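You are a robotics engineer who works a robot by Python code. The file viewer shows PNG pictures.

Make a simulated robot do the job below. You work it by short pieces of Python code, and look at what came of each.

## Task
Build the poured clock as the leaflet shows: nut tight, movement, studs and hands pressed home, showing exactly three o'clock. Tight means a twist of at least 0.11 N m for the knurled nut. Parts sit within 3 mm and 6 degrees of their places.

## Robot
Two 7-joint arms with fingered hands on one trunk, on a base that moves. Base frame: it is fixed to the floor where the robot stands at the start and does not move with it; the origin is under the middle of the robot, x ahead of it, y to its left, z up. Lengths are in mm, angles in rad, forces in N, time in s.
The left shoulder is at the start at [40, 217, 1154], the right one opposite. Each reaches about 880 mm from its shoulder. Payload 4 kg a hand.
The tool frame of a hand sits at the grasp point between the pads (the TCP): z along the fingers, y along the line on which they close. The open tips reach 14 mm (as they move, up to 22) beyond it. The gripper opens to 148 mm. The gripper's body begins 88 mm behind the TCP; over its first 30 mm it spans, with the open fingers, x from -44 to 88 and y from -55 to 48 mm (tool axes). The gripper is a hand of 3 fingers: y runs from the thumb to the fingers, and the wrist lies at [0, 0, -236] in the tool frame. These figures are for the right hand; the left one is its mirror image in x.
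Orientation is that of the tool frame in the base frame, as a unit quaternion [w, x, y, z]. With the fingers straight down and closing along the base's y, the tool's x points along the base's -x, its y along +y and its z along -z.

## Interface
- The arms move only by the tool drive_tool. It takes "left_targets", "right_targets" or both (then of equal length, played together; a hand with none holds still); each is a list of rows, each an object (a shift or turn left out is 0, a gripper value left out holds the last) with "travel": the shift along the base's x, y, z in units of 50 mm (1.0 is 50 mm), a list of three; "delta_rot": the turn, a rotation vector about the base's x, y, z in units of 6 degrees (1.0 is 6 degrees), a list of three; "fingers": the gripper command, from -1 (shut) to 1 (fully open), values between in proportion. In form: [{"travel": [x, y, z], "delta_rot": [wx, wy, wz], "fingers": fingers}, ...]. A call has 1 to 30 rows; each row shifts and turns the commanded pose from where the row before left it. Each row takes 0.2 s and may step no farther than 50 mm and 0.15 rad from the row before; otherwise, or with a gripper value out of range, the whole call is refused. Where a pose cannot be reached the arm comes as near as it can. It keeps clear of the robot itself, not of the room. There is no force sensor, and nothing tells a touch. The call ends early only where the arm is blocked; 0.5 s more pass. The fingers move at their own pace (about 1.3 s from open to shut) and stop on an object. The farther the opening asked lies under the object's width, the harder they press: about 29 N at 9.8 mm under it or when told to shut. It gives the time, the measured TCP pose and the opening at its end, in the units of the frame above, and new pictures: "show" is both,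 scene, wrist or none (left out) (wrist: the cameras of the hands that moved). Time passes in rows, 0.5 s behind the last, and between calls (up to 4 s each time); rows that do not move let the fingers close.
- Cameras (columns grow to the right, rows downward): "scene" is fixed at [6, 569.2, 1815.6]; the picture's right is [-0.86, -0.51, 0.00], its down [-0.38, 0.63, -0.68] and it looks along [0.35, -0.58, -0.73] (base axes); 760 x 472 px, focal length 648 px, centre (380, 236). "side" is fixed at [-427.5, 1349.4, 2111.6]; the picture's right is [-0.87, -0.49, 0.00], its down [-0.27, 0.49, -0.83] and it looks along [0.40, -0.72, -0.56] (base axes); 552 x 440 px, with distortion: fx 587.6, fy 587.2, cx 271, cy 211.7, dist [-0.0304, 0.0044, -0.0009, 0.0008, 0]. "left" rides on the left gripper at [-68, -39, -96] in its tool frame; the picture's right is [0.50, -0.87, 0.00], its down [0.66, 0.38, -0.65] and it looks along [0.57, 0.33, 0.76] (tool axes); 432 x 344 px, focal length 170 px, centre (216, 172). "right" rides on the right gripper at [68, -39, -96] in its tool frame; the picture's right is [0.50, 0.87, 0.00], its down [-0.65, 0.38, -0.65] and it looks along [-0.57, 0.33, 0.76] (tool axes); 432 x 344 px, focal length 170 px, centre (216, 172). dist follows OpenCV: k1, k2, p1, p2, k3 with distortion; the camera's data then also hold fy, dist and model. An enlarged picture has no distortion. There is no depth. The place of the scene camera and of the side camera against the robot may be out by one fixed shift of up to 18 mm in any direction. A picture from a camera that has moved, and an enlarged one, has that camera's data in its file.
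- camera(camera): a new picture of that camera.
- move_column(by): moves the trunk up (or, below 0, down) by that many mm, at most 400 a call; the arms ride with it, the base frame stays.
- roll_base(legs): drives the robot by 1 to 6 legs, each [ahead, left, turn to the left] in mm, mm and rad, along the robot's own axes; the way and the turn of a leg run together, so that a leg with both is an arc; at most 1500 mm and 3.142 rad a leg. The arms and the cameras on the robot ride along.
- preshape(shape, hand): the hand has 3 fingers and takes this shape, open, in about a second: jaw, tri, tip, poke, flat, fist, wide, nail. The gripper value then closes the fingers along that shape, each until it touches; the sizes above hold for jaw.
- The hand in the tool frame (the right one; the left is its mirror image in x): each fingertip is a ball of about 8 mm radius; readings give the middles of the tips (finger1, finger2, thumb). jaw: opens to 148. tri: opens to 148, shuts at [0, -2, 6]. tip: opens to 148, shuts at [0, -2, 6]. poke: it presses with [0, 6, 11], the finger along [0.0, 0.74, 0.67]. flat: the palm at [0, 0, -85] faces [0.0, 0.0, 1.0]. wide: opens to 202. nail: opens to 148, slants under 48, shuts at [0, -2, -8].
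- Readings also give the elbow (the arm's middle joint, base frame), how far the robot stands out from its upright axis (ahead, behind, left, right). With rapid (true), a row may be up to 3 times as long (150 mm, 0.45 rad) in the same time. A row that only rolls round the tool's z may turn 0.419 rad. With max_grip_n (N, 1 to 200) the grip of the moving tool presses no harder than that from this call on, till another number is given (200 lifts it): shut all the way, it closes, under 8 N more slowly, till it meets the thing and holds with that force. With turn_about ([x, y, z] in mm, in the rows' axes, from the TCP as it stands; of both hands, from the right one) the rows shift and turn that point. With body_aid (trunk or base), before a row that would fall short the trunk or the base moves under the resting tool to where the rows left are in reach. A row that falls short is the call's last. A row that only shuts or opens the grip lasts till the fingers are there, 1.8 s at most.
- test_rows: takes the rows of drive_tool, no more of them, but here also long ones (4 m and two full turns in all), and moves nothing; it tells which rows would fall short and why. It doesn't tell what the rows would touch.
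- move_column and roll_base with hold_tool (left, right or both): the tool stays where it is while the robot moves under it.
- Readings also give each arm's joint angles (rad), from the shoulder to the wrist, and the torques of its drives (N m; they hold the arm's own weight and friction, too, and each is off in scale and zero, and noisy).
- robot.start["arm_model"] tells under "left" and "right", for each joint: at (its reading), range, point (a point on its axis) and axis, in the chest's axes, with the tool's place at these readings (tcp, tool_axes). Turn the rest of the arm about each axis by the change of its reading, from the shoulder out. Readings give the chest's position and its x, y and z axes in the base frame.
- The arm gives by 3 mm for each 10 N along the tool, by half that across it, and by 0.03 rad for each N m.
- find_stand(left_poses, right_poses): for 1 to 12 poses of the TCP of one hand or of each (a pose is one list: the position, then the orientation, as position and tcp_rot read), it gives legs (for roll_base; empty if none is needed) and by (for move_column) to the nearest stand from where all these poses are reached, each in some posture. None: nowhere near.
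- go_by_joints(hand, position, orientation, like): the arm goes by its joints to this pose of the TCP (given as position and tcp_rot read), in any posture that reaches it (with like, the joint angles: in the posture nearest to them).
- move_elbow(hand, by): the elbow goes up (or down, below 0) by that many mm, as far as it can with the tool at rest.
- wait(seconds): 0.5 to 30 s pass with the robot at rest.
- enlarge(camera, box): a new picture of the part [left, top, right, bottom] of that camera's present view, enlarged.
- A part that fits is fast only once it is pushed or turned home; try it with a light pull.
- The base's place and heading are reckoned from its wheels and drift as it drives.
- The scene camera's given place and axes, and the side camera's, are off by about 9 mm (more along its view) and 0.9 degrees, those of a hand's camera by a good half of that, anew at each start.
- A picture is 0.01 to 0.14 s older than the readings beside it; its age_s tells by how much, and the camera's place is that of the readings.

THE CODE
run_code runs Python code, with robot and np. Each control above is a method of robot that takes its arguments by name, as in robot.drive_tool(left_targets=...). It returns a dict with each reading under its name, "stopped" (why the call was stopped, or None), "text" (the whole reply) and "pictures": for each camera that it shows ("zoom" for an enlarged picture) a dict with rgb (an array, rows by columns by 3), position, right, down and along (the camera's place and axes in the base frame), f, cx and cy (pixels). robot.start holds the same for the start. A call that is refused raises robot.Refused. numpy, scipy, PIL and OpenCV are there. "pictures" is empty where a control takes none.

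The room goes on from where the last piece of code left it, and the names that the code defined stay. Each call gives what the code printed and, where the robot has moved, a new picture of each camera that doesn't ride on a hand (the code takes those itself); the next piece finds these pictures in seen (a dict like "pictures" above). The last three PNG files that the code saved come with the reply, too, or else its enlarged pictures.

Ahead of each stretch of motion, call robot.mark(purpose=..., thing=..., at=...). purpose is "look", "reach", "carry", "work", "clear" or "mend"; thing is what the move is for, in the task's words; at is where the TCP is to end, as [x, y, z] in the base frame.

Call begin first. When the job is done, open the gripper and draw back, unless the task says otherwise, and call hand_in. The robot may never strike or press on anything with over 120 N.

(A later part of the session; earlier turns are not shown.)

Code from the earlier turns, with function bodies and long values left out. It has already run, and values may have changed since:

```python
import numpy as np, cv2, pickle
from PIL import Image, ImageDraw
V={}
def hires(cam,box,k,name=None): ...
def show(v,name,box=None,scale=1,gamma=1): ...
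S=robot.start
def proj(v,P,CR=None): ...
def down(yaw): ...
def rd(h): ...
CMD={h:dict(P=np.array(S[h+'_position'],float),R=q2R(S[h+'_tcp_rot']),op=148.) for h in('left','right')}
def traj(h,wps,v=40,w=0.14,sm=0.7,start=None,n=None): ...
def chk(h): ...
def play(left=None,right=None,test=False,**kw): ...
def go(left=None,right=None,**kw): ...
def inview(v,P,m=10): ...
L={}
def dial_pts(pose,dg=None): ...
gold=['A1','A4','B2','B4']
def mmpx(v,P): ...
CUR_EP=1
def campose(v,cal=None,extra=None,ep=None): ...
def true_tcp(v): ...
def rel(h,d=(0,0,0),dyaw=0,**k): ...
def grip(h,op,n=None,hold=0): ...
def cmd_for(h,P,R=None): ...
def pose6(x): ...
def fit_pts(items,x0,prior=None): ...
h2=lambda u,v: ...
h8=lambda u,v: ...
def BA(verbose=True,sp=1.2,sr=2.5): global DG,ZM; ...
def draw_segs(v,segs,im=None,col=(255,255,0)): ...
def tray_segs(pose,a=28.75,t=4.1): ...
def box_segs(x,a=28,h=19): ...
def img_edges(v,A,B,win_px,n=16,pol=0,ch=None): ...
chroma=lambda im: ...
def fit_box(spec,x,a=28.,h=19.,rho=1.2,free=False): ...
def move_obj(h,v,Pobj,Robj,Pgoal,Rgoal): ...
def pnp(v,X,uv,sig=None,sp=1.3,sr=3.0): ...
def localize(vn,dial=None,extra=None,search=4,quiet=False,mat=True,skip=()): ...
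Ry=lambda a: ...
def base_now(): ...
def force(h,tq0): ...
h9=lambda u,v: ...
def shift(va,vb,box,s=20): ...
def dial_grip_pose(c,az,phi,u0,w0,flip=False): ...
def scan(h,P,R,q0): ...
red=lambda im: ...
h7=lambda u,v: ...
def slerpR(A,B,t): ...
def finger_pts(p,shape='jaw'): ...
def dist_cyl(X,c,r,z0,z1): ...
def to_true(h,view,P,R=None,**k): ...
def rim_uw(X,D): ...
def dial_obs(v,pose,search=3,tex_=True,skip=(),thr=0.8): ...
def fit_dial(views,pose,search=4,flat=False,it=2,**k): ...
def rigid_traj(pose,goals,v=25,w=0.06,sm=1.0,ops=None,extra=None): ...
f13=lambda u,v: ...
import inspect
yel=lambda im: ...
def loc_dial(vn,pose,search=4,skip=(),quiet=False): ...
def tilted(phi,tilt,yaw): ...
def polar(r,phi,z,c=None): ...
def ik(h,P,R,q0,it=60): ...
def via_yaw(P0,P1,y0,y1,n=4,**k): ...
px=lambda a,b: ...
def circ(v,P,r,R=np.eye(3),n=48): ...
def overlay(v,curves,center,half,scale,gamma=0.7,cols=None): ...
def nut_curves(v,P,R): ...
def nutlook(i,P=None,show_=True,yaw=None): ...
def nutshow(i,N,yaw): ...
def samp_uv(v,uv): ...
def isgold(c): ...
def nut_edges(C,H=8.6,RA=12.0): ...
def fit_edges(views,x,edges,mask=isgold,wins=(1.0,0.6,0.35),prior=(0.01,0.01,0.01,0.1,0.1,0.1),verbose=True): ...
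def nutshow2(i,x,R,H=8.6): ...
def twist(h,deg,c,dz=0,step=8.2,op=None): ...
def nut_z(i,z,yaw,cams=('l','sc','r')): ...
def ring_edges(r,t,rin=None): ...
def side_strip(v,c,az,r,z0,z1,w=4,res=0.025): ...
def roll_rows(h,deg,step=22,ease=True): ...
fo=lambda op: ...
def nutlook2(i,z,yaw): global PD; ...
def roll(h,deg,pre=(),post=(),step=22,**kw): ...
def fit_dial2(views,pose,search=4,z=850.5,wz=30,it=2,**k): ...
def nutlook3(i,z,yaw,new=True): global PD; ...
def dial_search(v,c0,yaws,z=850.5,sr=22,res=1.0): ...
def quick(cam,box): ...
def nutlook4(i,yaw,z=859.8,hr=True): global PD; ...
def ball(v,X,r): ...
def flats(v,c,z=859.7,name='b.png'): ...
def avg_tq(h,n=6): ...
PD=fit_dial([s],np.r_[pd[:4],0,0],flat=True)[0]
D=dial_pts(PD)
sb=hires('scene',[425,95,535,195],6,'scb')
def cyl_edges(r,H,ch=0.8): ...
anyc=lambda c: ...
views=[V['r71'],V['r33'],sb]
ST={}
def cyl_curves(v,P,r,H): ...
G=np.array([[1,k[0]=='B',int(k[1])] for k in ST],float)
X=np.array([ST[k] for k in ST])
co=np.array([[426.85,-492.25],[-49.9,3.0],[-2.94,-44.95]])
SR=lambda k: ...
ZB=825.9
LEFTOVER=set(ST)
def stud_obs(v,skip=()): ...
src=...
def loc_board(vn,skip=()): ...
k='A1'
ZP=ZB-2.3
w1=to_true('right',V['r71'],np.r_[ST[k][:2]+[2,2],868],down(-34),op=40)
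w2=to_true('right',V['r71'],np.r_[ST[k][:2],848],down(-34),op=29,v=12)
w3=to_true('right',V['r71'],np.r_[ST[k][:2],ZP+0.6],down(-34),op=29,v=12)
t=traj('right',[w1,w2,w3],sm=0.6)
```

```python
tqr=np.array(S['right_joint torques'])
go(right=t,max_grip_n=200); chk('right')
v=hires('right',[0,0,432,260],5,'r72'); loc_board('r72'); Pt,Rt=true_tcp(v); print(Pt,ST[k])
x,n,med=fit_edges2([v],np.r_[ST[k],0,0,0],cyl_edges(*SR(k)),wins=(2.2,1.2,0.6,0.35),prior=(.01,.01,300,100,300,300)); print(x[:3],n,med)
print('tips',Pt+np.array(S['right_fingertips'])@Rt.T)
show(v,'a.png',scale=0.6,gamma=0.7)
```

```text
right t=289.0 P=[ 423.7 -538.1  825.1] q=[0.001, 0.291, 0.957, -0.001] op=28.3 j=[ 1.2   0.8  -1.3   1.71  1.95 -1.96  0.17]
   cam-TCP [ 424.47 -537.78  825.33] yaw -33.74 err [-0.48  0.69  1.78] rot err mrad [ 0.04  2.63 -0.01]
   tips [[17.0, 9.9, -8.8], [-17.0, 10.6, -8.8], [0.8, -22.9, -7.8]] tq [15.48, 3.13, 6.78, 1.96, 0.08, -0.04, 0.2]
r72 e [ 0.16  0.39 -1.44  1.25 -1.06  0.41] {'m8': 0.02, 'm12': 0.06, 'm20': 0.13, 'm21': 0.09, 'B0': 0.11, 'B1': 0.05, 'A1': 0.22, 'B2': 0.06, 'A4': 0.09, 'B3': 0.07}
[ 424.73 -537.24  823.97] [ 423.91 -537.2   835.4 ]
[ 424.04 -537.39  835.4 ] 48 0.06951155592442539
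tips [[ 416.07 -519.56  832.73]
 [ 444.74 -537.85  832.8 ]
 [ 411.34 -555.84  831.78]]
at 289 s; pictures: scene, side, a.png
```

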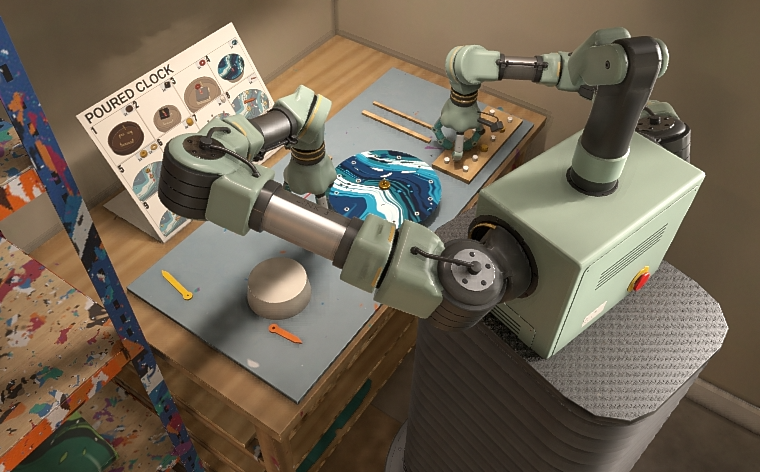

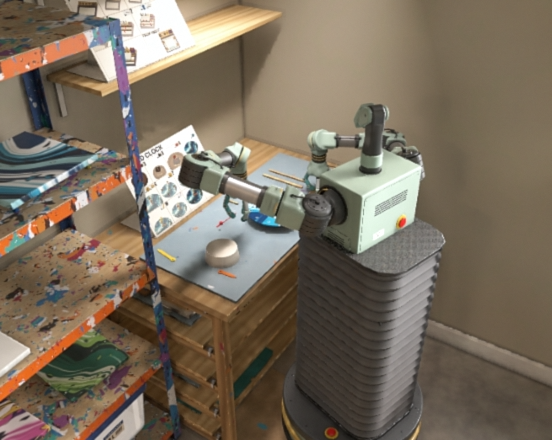

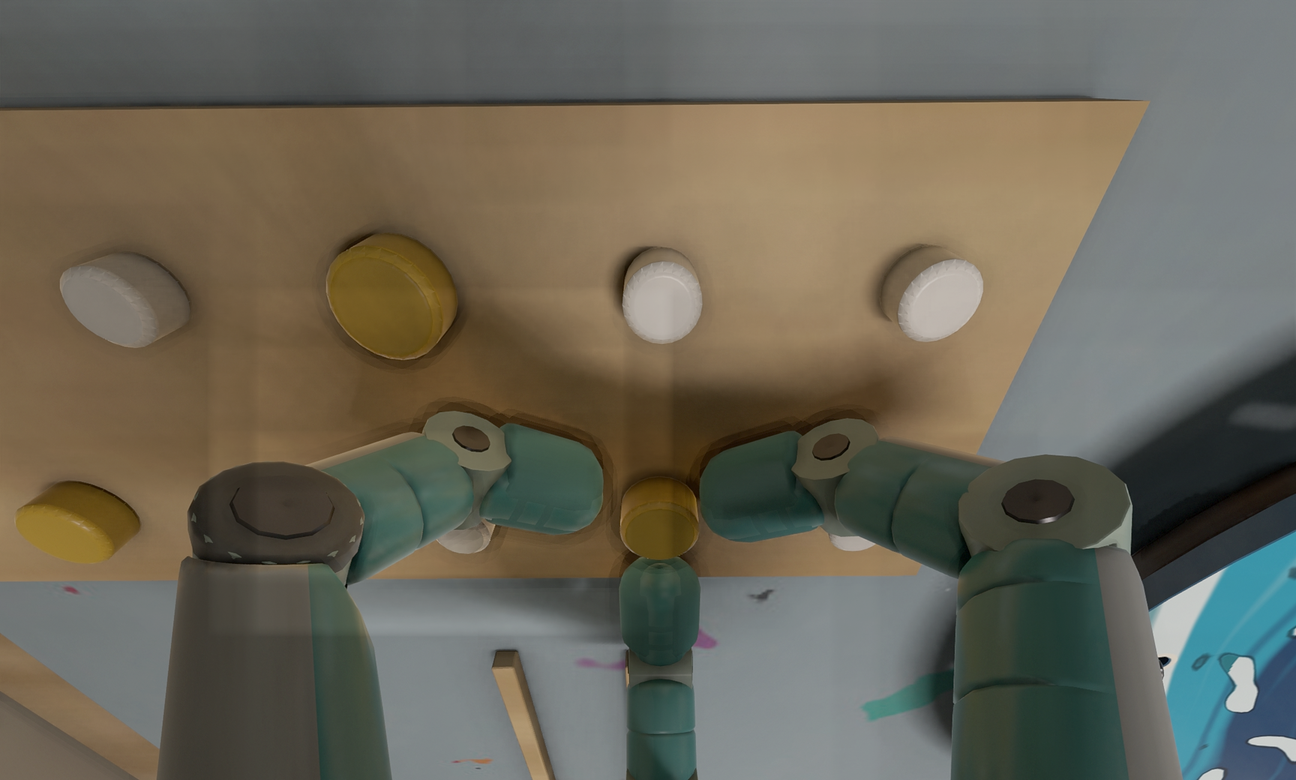

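```python
grip('right',0,n=8); print(rd('right'),S['right_fingertips'])
v0=hires('right',[0,0,432,260],5,'r73'); loc_board('r73',skip=(k,)); P0,R0=true_tcp(v0); St0=R0.T@(ST[k]-P0); print('stud top in tool',St0)
robot.mark(purpose='carry',thing='gold stud',at=[float(D['d3'][0]),float(D['d3'][1]),848.0])
c=CMD['right']; play(right=[dict(P=c['P']+np.array([0,0,z]),R=c['R'],op=0) for z in (4,11,19,28,38)]); LEFTOVER.discard(k); chk('right')
v=hires('right',[170,130,265,215],6,'r74'); s=hires('scene',[425,95,535,195],6,'sc74'); sd=None
show(v0,'a.png',box=(930,700,1270,1010),scale=2.5,gamma=0.7); show(v,'b.png',scale=1.7,gamma=0.7); show(s,'c.png',scale=1.5)
```

```text
right t=290.8 P=[ 424.  -538.6  825.2] q=[0.001, 0.291, 0.957, -0.001] op=14.8 j=[ 1.2   0.8  -1.3   1.71  1.95 -1.96  0.17] [[12.8, 5.8, -8.0], [-14.1, 7.0, -8.6], [0.5, -16.2, -9.3]]
r73 e [ 0.05  0.38 -1.6   1.48 -1.06  0.61] {'m8': 0.1, 'm12': 0.06, 'm20': 0.15, 'm21': 0.08, 'B0': 0.09, 'B1': 0.02, 'B2': 0.04, 'A4': 0.08, 'B3': 0.04}
stud top in tool [  1.16  -0.2  -11.52]
right t=292.3 P=[ 424.4 -538.6  863.2] q=[0.001, 0.291, 0.957, -0.001] op=14.7 j=[ 1.3   0.82 -1.32  1.74  2.05 -2.02  0.22]
   cam-TCP [ 425.16 -539.08  862.6 ] yaw -33.84 err [ 0.21 -0.61  1.05] rot err mrad [ 1.43  1.63 -1.69]
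   tips [[12.9, 7.4, -8.1], [-14.1, 7.0, -8.6], [0.0, -16.1, -7.7]] tq [16.23, 2.14, 6.76, 1.27, 0.16, -0.12, 0.22]
at 292 s; pictures: scene, side, a.png, b.png, c.png
```

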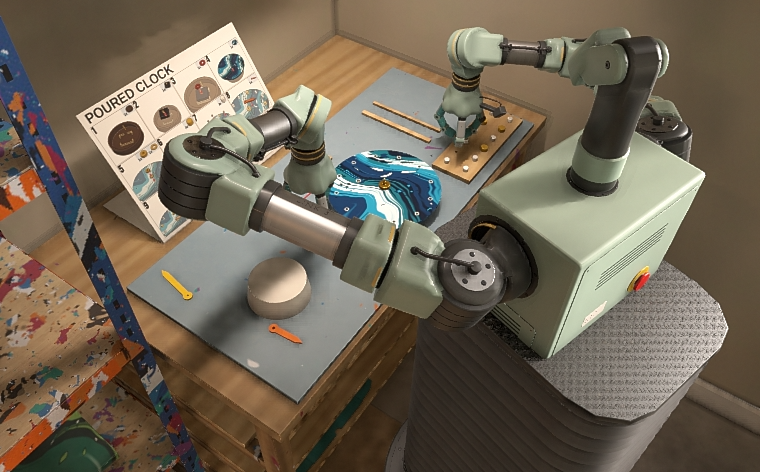

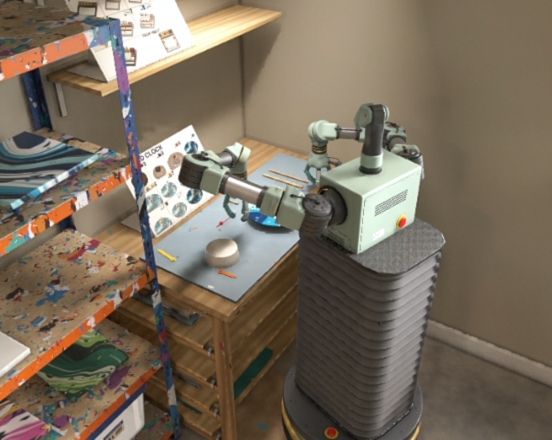

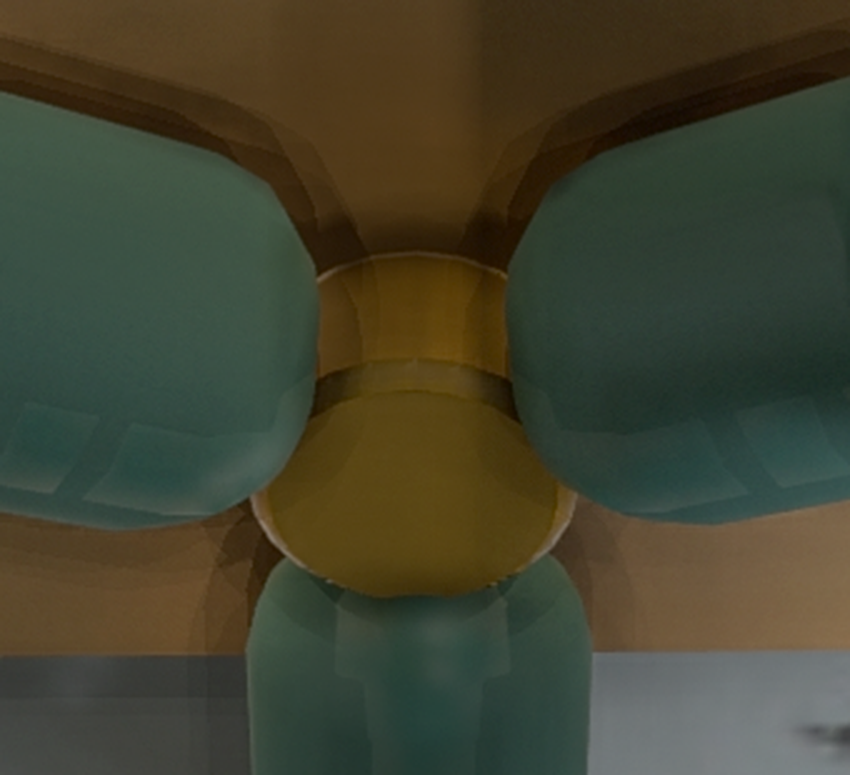

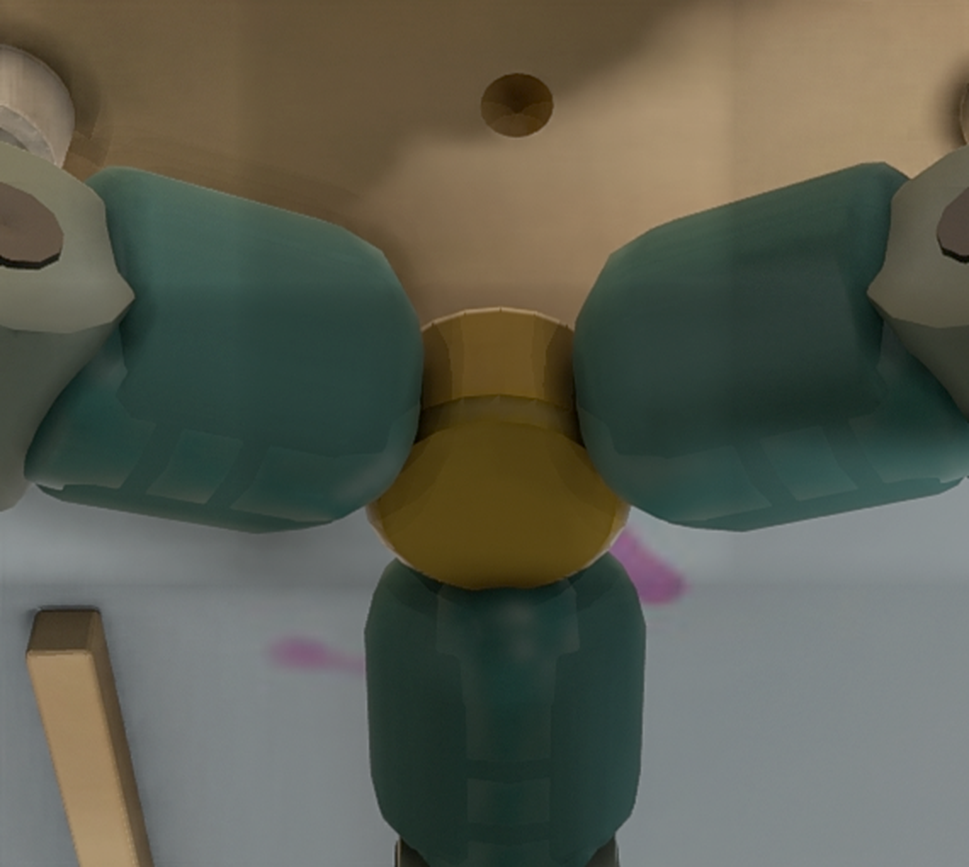

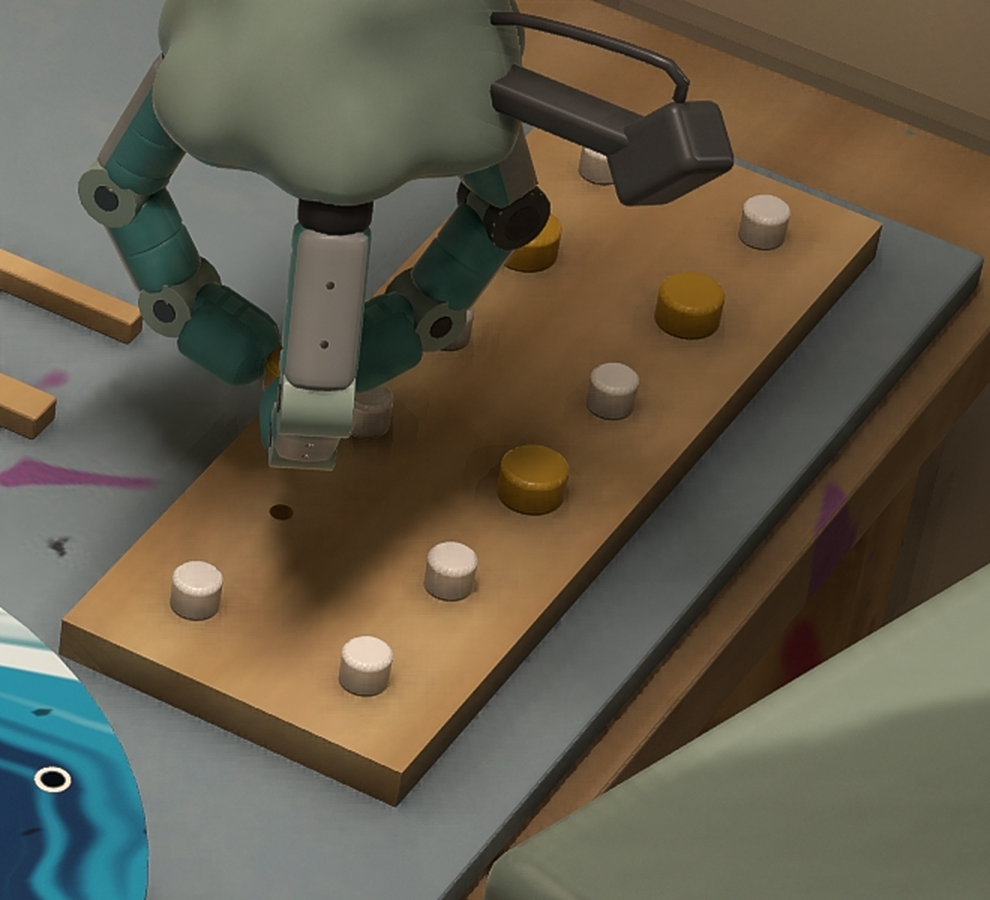

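```python
def in_hand(v,St,k,name=None):
    """stud top from the hand camera alone, at its height in the hand"""
    Pt,Rt=true_tcp(v); X=Pt+Rt@St; r,H=SR(k)
    x,n,med=fit_edges2([v],np.r_[X,0,0,0],cyl_edges(r,H,1.0),mask=(isgold if k in gold else iswhite),wins=(1.2,0.6,0.35),prior=(.01,.01,300,100,300,300))
    return Rt.T@(x[:3]-Pt),n,med
def iswhite(c): return (c[...,0]>c[...,1]*0.97)&(c[...,2]>c[...,0]*0.7)&(c[...,0]>35)
print(in_hand(V['r73'],St0,k),in_hand(V['r74'],St0,k))
hole='d3'; Rg=down(26); St=St0
Pg=D[hole]+[0,0,9.3+10]-Rg@St
t=traj('right',[dict(P=[440,-518,878],R=down(-24)),dict(P=Pg+[-4,-5,17],R=Rg),dict(P=Pg,R=Rg,v=12)],sm=0.6); print(len(t)); go(right=t); chk('right')
v=hires('right',[0,0,432,260],5,'r75'); s=hires('scene',[320,130,450,250],6,'sc75')
PD=fit_dial([s],PD,flat=True)[0]; D=dial_pts(PD); print(PD[:3],np.degrees(PD[3]))
loc_dial('r75',PD); Pt,Rt=true_tcp(v); St,n,med=in_hand(v,St0,k); X=Pt+Rt@St; print(St,n,med,X,D[hole])
x,R=fit_edges([v,s],np.r_[X,0,0,0],cyl_edges(9,9.3,1.0),wins=(1.0,0.6,0.35),prior=(.01,.01,.01,100,1,1))
for w,n,h,k_ in((v,'a',130,3.5),(s,'b',50,9)):
    Image.fromarray(overlay(w,[circ(w,x[:3],8.3,R),circ(w,x[:3]-9.3*R[:,2],9,R),circ(w,D[hole],3)],proj(w,x[:3]-[0,0,10]),h,k_)[0]).save(n+'.png')
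```

```text
(array([ -0.76,  -0.7 , -11.51]), 24, 0.11986513084455792) (array([ -0.98,  -0.45, -11.51]), 30, 0.032939738796054746)
11
right t=294.9 P=[ 517.1 -422.   860.2] q=[0.001, -0.223, 0.975, 0.002] op=14.4 j=[ 1.24  0.41 -1.19  1.49  2.02 -2.21 -0.62]
   cam-TCP [ 517.3  -422.19  859.88] yaw 25.93 err [0.14 0.2  1.63] rot err mrad [ 4.93  0.9  -1.27]
   tips [[12.8, 6.7, -8.0], [-14.1, 7.0, -8.6], [0.0, -16.1, -7.7]] tq [18.07, 1.48, 6.82, 2.46, -0.02, 0.07, 0.17]
[ 495.3  -320.17  850.47] 11.501122468115586
r75 n 31 med 0.04 max 0.25 e [-0.83  0.3   0.06 -0.77 -0.66 -1.96]
[ -0.86  -0.87 -11.52] 24 0.06601240955065327 [ 517.83 -422.5   871.43] [ 516.23 -423.05  850.47]
pos [ 516.76 -423.21  872.11] yaw 0.0 tilt deg [-0.42 -4.65] n [29, 19] med 0.086
at 295 s; pictures: scene, side, a.png, b.png
```

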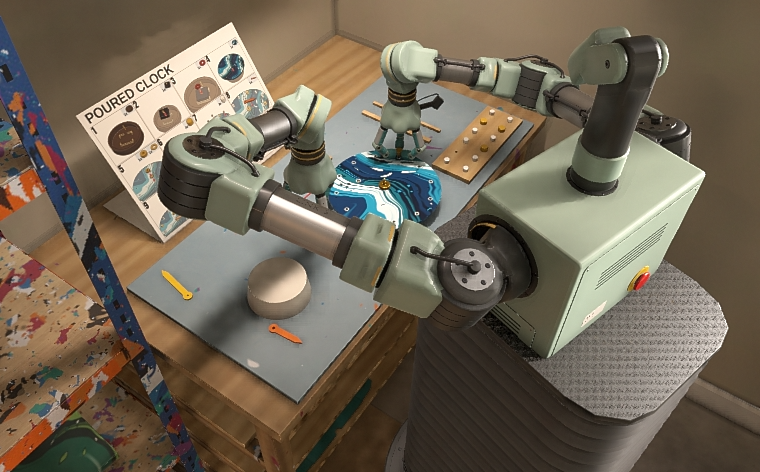

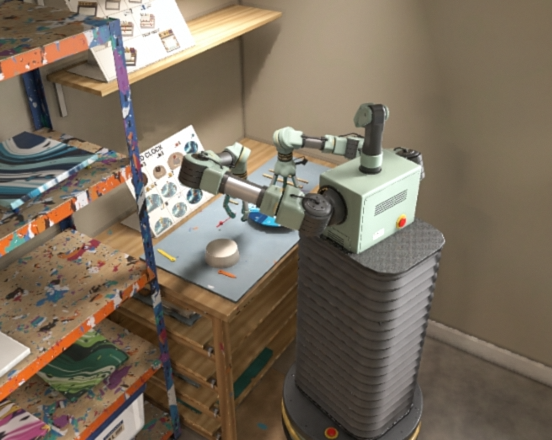

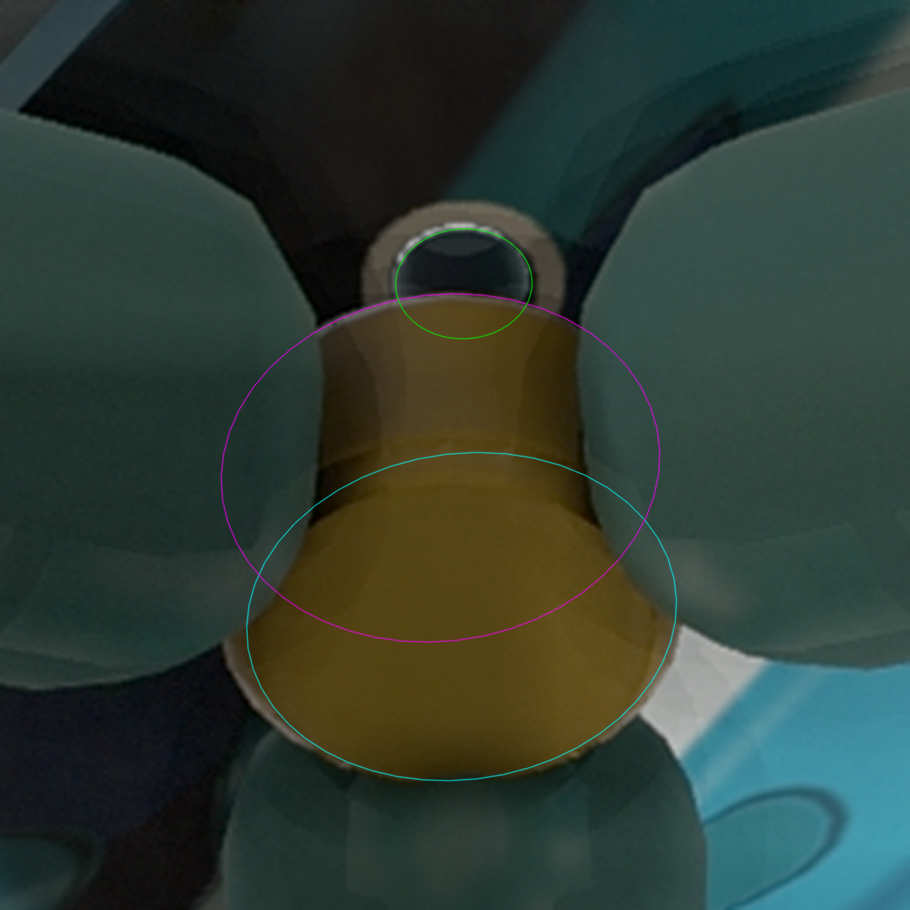

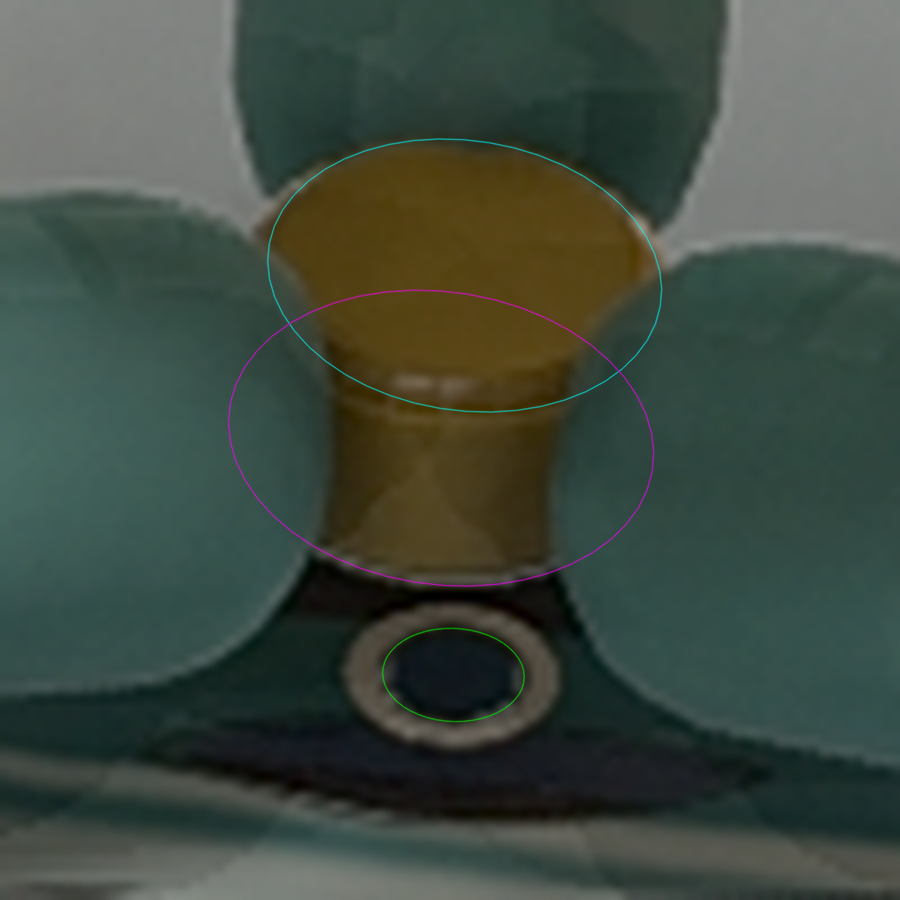

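```python
v=V['r72']; ims=[]
for kk in('A1','B2','B1','B0'):
    r,H=SR(kk); x,n,med=fit_edges2([v],np.r_[ST[kk],0,0,0],cyl_edges(r,H,1.0),wins=(1.2,0.6,0.35),prior=(.01,.01,300,100,300,300)); P=x[:3]
    ims.append(overlay(v,[circ(v,P,r-1),circ(v,P-[0,0,1],r),circ(v,P-[0,0,H],r)],proj(v,P-[0,0,4]),125,2.4,gamma=0.6)[0])
Image.fromarray(np.vstack([np.hstack(ims[:2]),np.hstack(ims[2:])])).save('a.png')
```

```text
at 295 s; pictures: a.png
```

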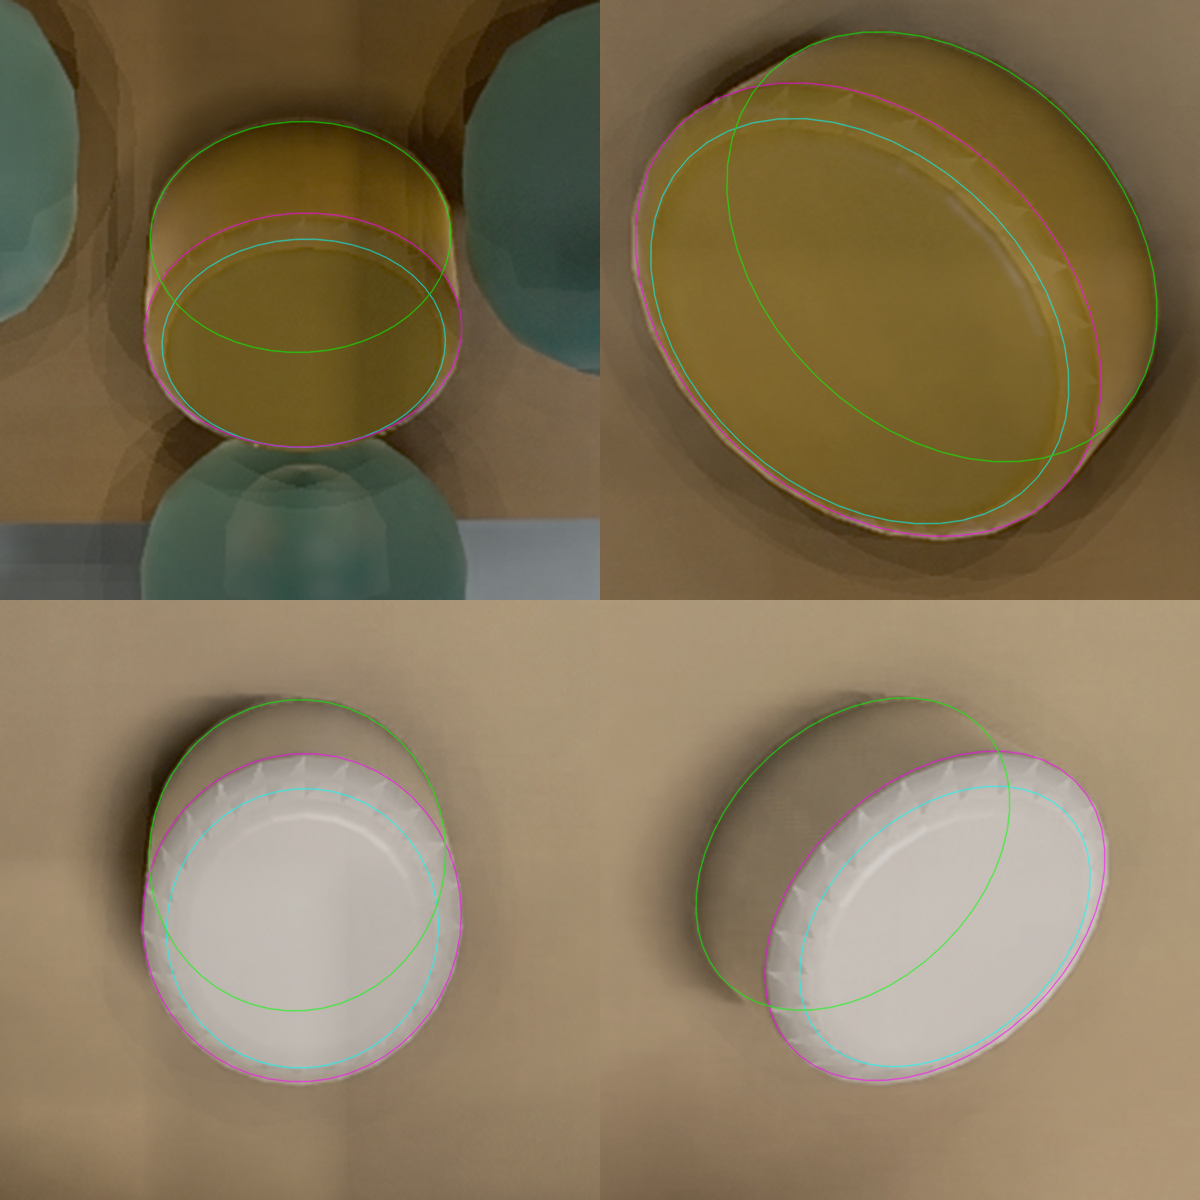

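```python
def stud_edges(k):
    r,H=SR(k)
    def f(C):
        E=[]; az=np.arctan2(C[1],C[0])
        for a in az+np.radians(np.arange(0,360,5)):
            n=np.array([np.cos(a),np.sin(a),0]); t=np.array([-n[1],n[0],0]); c=np.cos(a-az)
            if c>0.8: E.append((n*r+[0,0,-H],t)); E.append((n*r+[0,0,-1.05],t))
            elif c<0.1: E.append((n*(r+0.03)+[0,0,-0.95],t))
        return np.array([e[0] for e in E]),np.array([e[1] for e in E])
    return f
def fit_stud(views,X,k,tilt=30,zw=0.01,verbose=True,wins=(1.2,0.7,0.4,0.3)):
    return fit_edges(views,np.r_[X,0,0,0],stud_edges(k),mask=(isgold if k in gold else iswhite),wins=wins,prior=(.01,.01,zw,100,tilt,tilt),verbose=verbose)
def stud_show(views,x,R,k,extra=None):
    r,H=SR(k); ims=[]
    for w in views:
        h=int(16/mmpx(w,x[:3])); cs=[circ(w,x[:3]-R[:,2],r,R),circ(w,x[:3]-H*R[:,2],r,R)]+([circ(w,extra,3)] if extra is not None else [])
        im=overlay(w,cs,proj(w,x[:3]-[0,0,7]),h,300/h,gamma=0.6)[0]; ims.append(cv2.resize(im,(600,600)))
    Image.fromarray(np.hstack(ims)).save('a.png')
v,s=V['r75'],V['sc75']
x,R=fit_stud([v,s],[517,-423,872],k,tilt=300); x2,R2=fit_stud([v,s],x[:3],k,tilt=1,wins=(0.5,0.3))
Pt,Rt=true_tcp(v); print('in tool',Rt.T@(x[:3]-Pt),D['d3'])
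stud_show([v,s],x,R,k,D['d3'])
```

```text
pos [ 517.32 -423.23  872.53] yaw -0.0 tilt deg [0. 0.] n [48, 42] med 0.072
pos [ 517.35 -423.38  872.56] yaw 0.0 tilt deg [1.04 0.42] n [44, 45] med 0.061
in tool [ -0.09  -1.31 -12.62] [ 516.23 -423.05  850.47]
at 295 s; pictures: a.png
```

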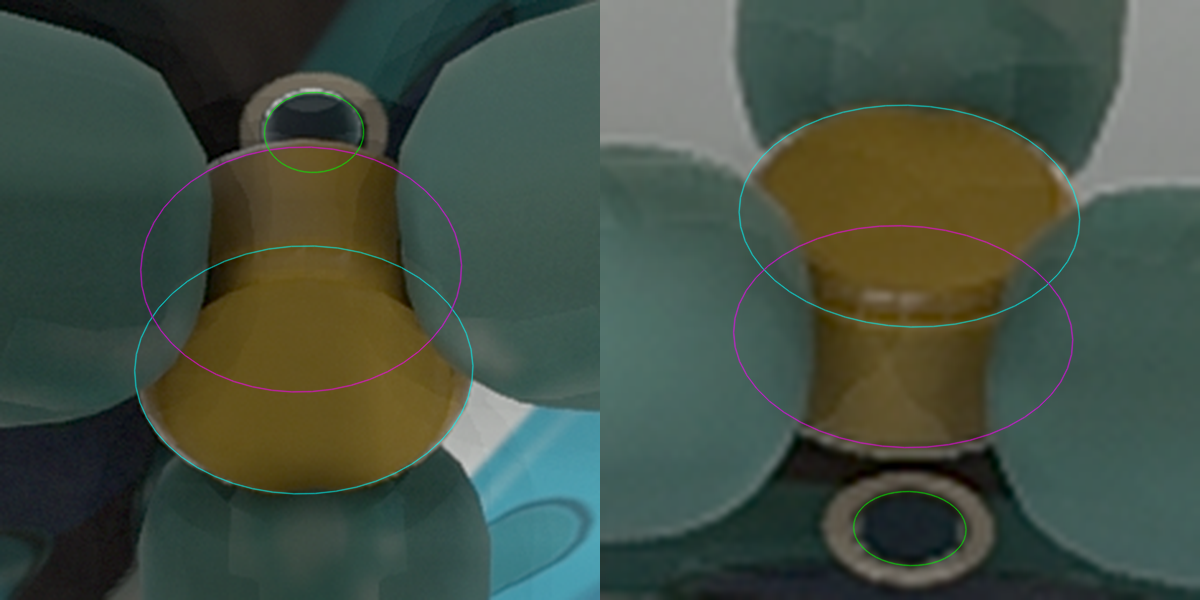

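```python
SR=lambda k:(9,9.7) if k in gold else (6.5,9.4)
St=Rt.T@(x[:3]-Pt); d=D['d3']-x[:3]; tq0=np.array(S['right_joint torques'])
play(right=traj('right',[rel('right',(d[0],d[1],-3),n=1.2),rel('right',(d[0],d[1],-9),v=4)],sm=0.3)); chk('right'); print(force('right',tq0))
def stud_look(i,hole,k,box=[60,0,380,250]):
    global PD,D
    v=hires('right',box,5,'r%d'%i); s=hires('scene',[320,130,450,250],6,'sc%d'%i)
    pd,res,n=fit_dial2([s],PD,z=850.47,skip=DONE); print('dial',pd[:3],np.degrees(pd[3:]),n); PD=pd; D=dial_pts(PD[:4]); 
    Rd=pose6(PD); Hh=PD[:3]+Rd@dial_pts(np.zeros(4))[hole]
    loc_dial('r%d'%i,PD,skip=DONE+(hole,)); Pt,Rt=true_tcp(v); X=Pt+Rt@St; print('tcp',Pt,'cmd',CMD['right']['P'],'if held',X)
    x,R=fit_stud([v,s],X,k,tilt=3,wins=(1.8,1.0,0.5,0.3)); print('top - hole',x[:3]-Hh,'in tool',Rt.T@(x[:3]-Pt)); stud_show([v,s],x,R,k,Hh)
    return x,R,Hh,Pt,Rt
DONE=()
x,R,Hh,Pt,Rt=stud_look(76,'d3',k)
```

```text
right t=296.2 P=[ 515.9 -423.1  851. ] q=[0.002, -0.223, 0.975, 0.002] op=14.4 j=[ 1.22  0.42 -1.19  1.49  1.99 -2.2  -0.63]
   cam-TCP [ 516.84 -421.72  850.3 ] yaw 25.80 err [0.76 0.48 1.04] rot err mrad [ 4.55 -0.04 -3.5 ]
   tips [[12.8, 6.7, -8.0], [-14.1, 7.0, -8.6], [0.0, -16.1, -7.7]] tq [17.97, 0.47, 6.72, 2.02, 0.0, 0.06, 0.17]
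[-3.37 -1.02  2.11]
dial [ 495.29 -320.17  850.47] [11.46 -0.01 -0.01] [47]
r76 n 18 med 0.03 max 0.42 e [-1.7  -0.1  -0.45  0.07 -0.    0.14]
tcp [ 515.13 -421.81  849.85] cmd [ 516.08 -422.2   849.25] if held [ 515.78 -423.    862.47]
pos [ 515.83 -423.02  862.26] yaw -0.0 tilt deg [-1.04 -1.28] n [54, 46] med 0.069
top - hole [-0.32  0.04 11.78] in tool [ -0.13  -1.35 -12.42]
at 296 s; pictures: scene, side, a.png
```

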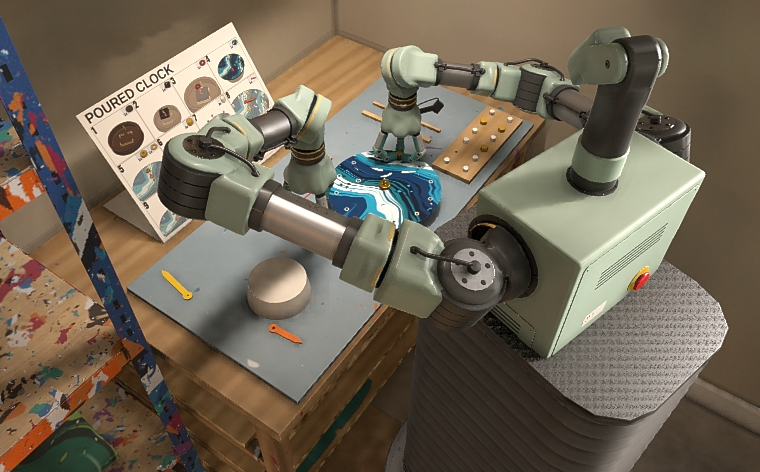

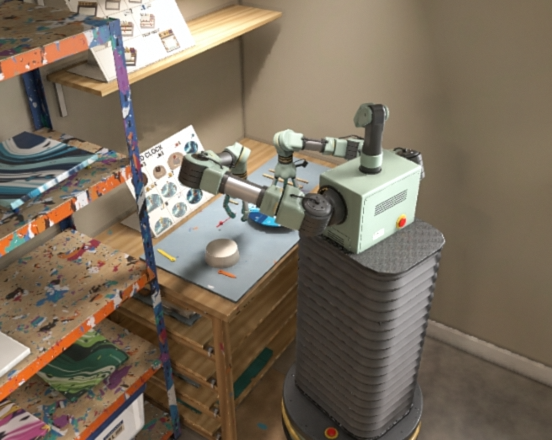

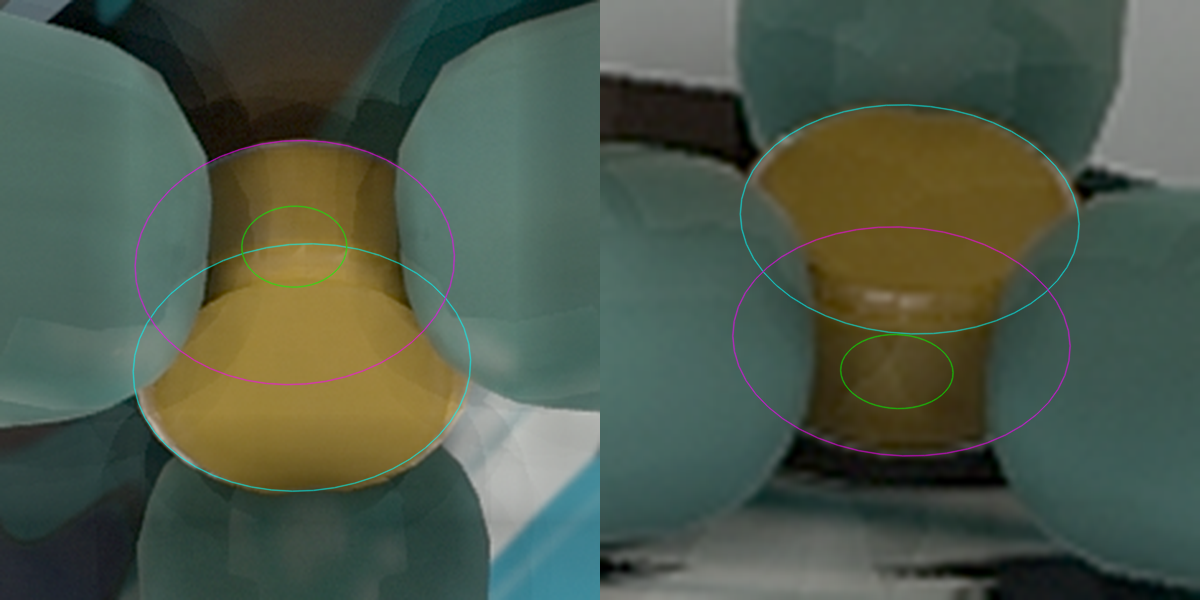

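```python
robot.mark(purpose='work',thing='gold stud',at=[516.2,-423.0,847.5])
tq0=np.array(S['right_joint torques'])
play(right=traj('right',[rel('right',(0.3,-0.5,-6.5),v=2.5)],sm=0.3)); chk('right'); print(force('right',tq0))
x,R,Hh,Pt,Rt=stud_look(77,'d3',k)
```

```text
right t=297.7 P=[ 516.5 -423.1  845.2] q=[0.002, -0.223, 0.975, 0.002] op=12.3 j=[ 1.21  0.41 -1.18  1.48  1.98 -2.19 -0.64]
   cam-TCP [ 515.68 -422.23  845.86] yaw 25.71 err [-0.7   0.47  3.1 ] rot err mrad [ 5.2  -0.44 -5.06]
   tips [[10.3, 5.4, -10.6], [-10.4, 6.2, -10.3], [0.2, -13.2, -10.0]] tq [17.1, 1.24, 5.84, 1.94, 0.04, -0.02, 0.2]
[2.2  0.85 0.85]
dial [ 495.42 -320.01  850.47] [12.3   0.31  0.03] [46]
r77 n 15 med 0.08 max 0.36 e [ 1.27 -0.37 -1.16  1.14  0.82  7.75]
tcp [ 516.24 -421.96  845.04] cmd [ 516.38 -422.7   842.75] if held [ 516.9  -423.17  857.65]
pos [ 519.36 -423.9   859.89] yaw -0.0 tilt deg [-14.19   5.65] n [23, 18] med 0.073
top - hole [ 1.57 -1.32  9.99] in tool [ -1.98  -3.04 -14.86]
at 308 s; pictures: scene, side, a.png
```

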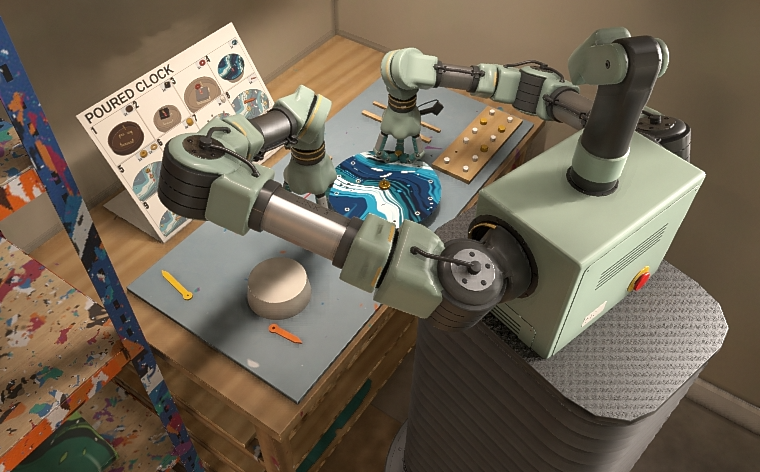

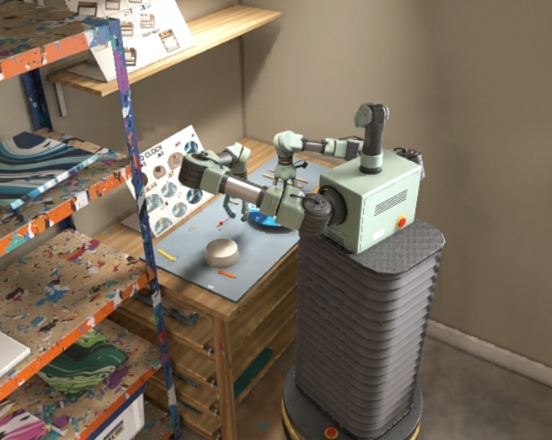

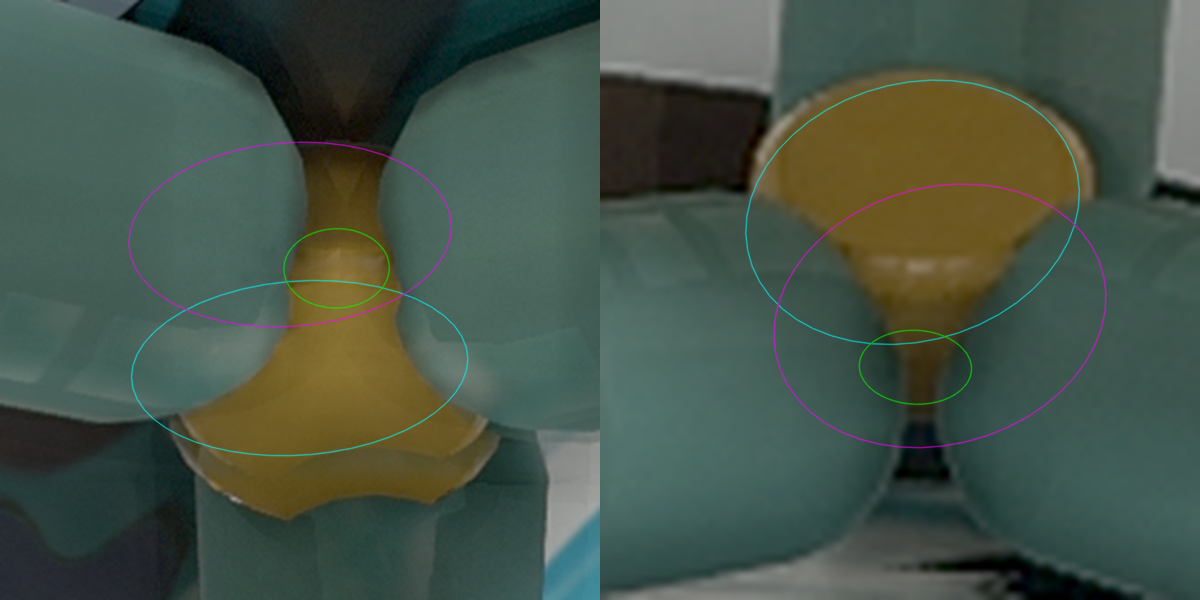

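```python
play(right=[rel('right',(0,0,1),op=30),rel('right',(0,0,5),op=32),rel('right',(0,0,12),op=32),rel('right',(0,0,22),op=32)]); chk('right')
s=quick('scene',[345,140,440,220]); p,_=dial_search(s,PD[:2],np.arange(0,25,1.0),z=850.47); PD=fit_dial2([s],p,z=850.47)[0]; print(PD[:3],np.degrees(PD[3:]))
```

```text
right t=313.0 P=[ 517.6 -422.3  867. ] q=[0.002, -0.223, 0.975, 0.002] op=30.4 j=[ 1.26  0.42 -1.2   1.49  2.04 -2.21 -0.61]
   cam-TCP [ 516.11 -422.98  866.71] yaw 25.79 err [-0.27 -0.28  1.96] rot err mrad [ 2.93 -2.8  -3.58]
   tips [[21.3, 12.0, -8.3], [-20.8, 11.8, -8.0], [0.1, -24.5, -8.2]] tq [18.73, 1.25, 6.39, 1.91, 0.14, -0.11, 0.24]
[ 496.69 -320.39  850.47] [13.98  0.01  0.  ]
at 313 s; pictures: scene, side, 2739_zoom.png
```

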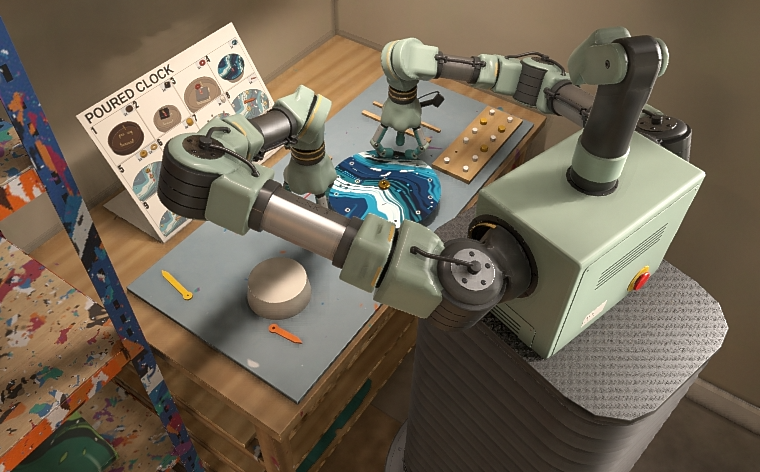

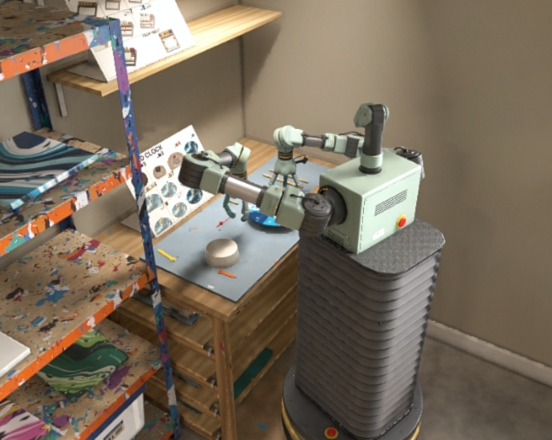

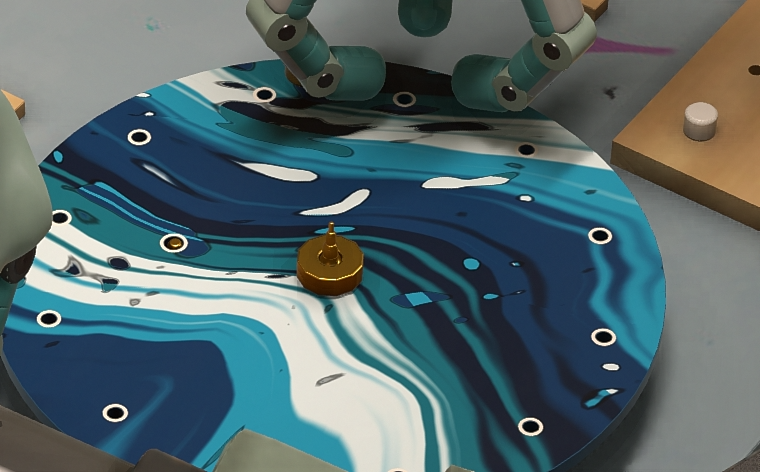

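```python
v=hires('right',[0,0,432,344],4,'r78'); s=hires('scene',[320,130,450,250],6,'sc78'); sd=hires('side',[235,160,325,240],6,'sd78')
PD=fit_dial([s],np.r_[PD[:4],0,0],flat=True)[0]; D=dial_pts(PD); loc_dial('r78',PD)
show(v,'a.png',scale=0.7,gamma=0.7); show(s,'b.png',box=(230,80,480,260),scale=4,gamma=0.7); show(sd,'c.png',scale=2,gamma=0.7)
```

```text
r78 n 39 med 0.05 max 0.21 e [-0.11  0.97 -0.2   0.42  0.92  0.02]
at 313 s; pictures: a.png, b.png, c.png
```

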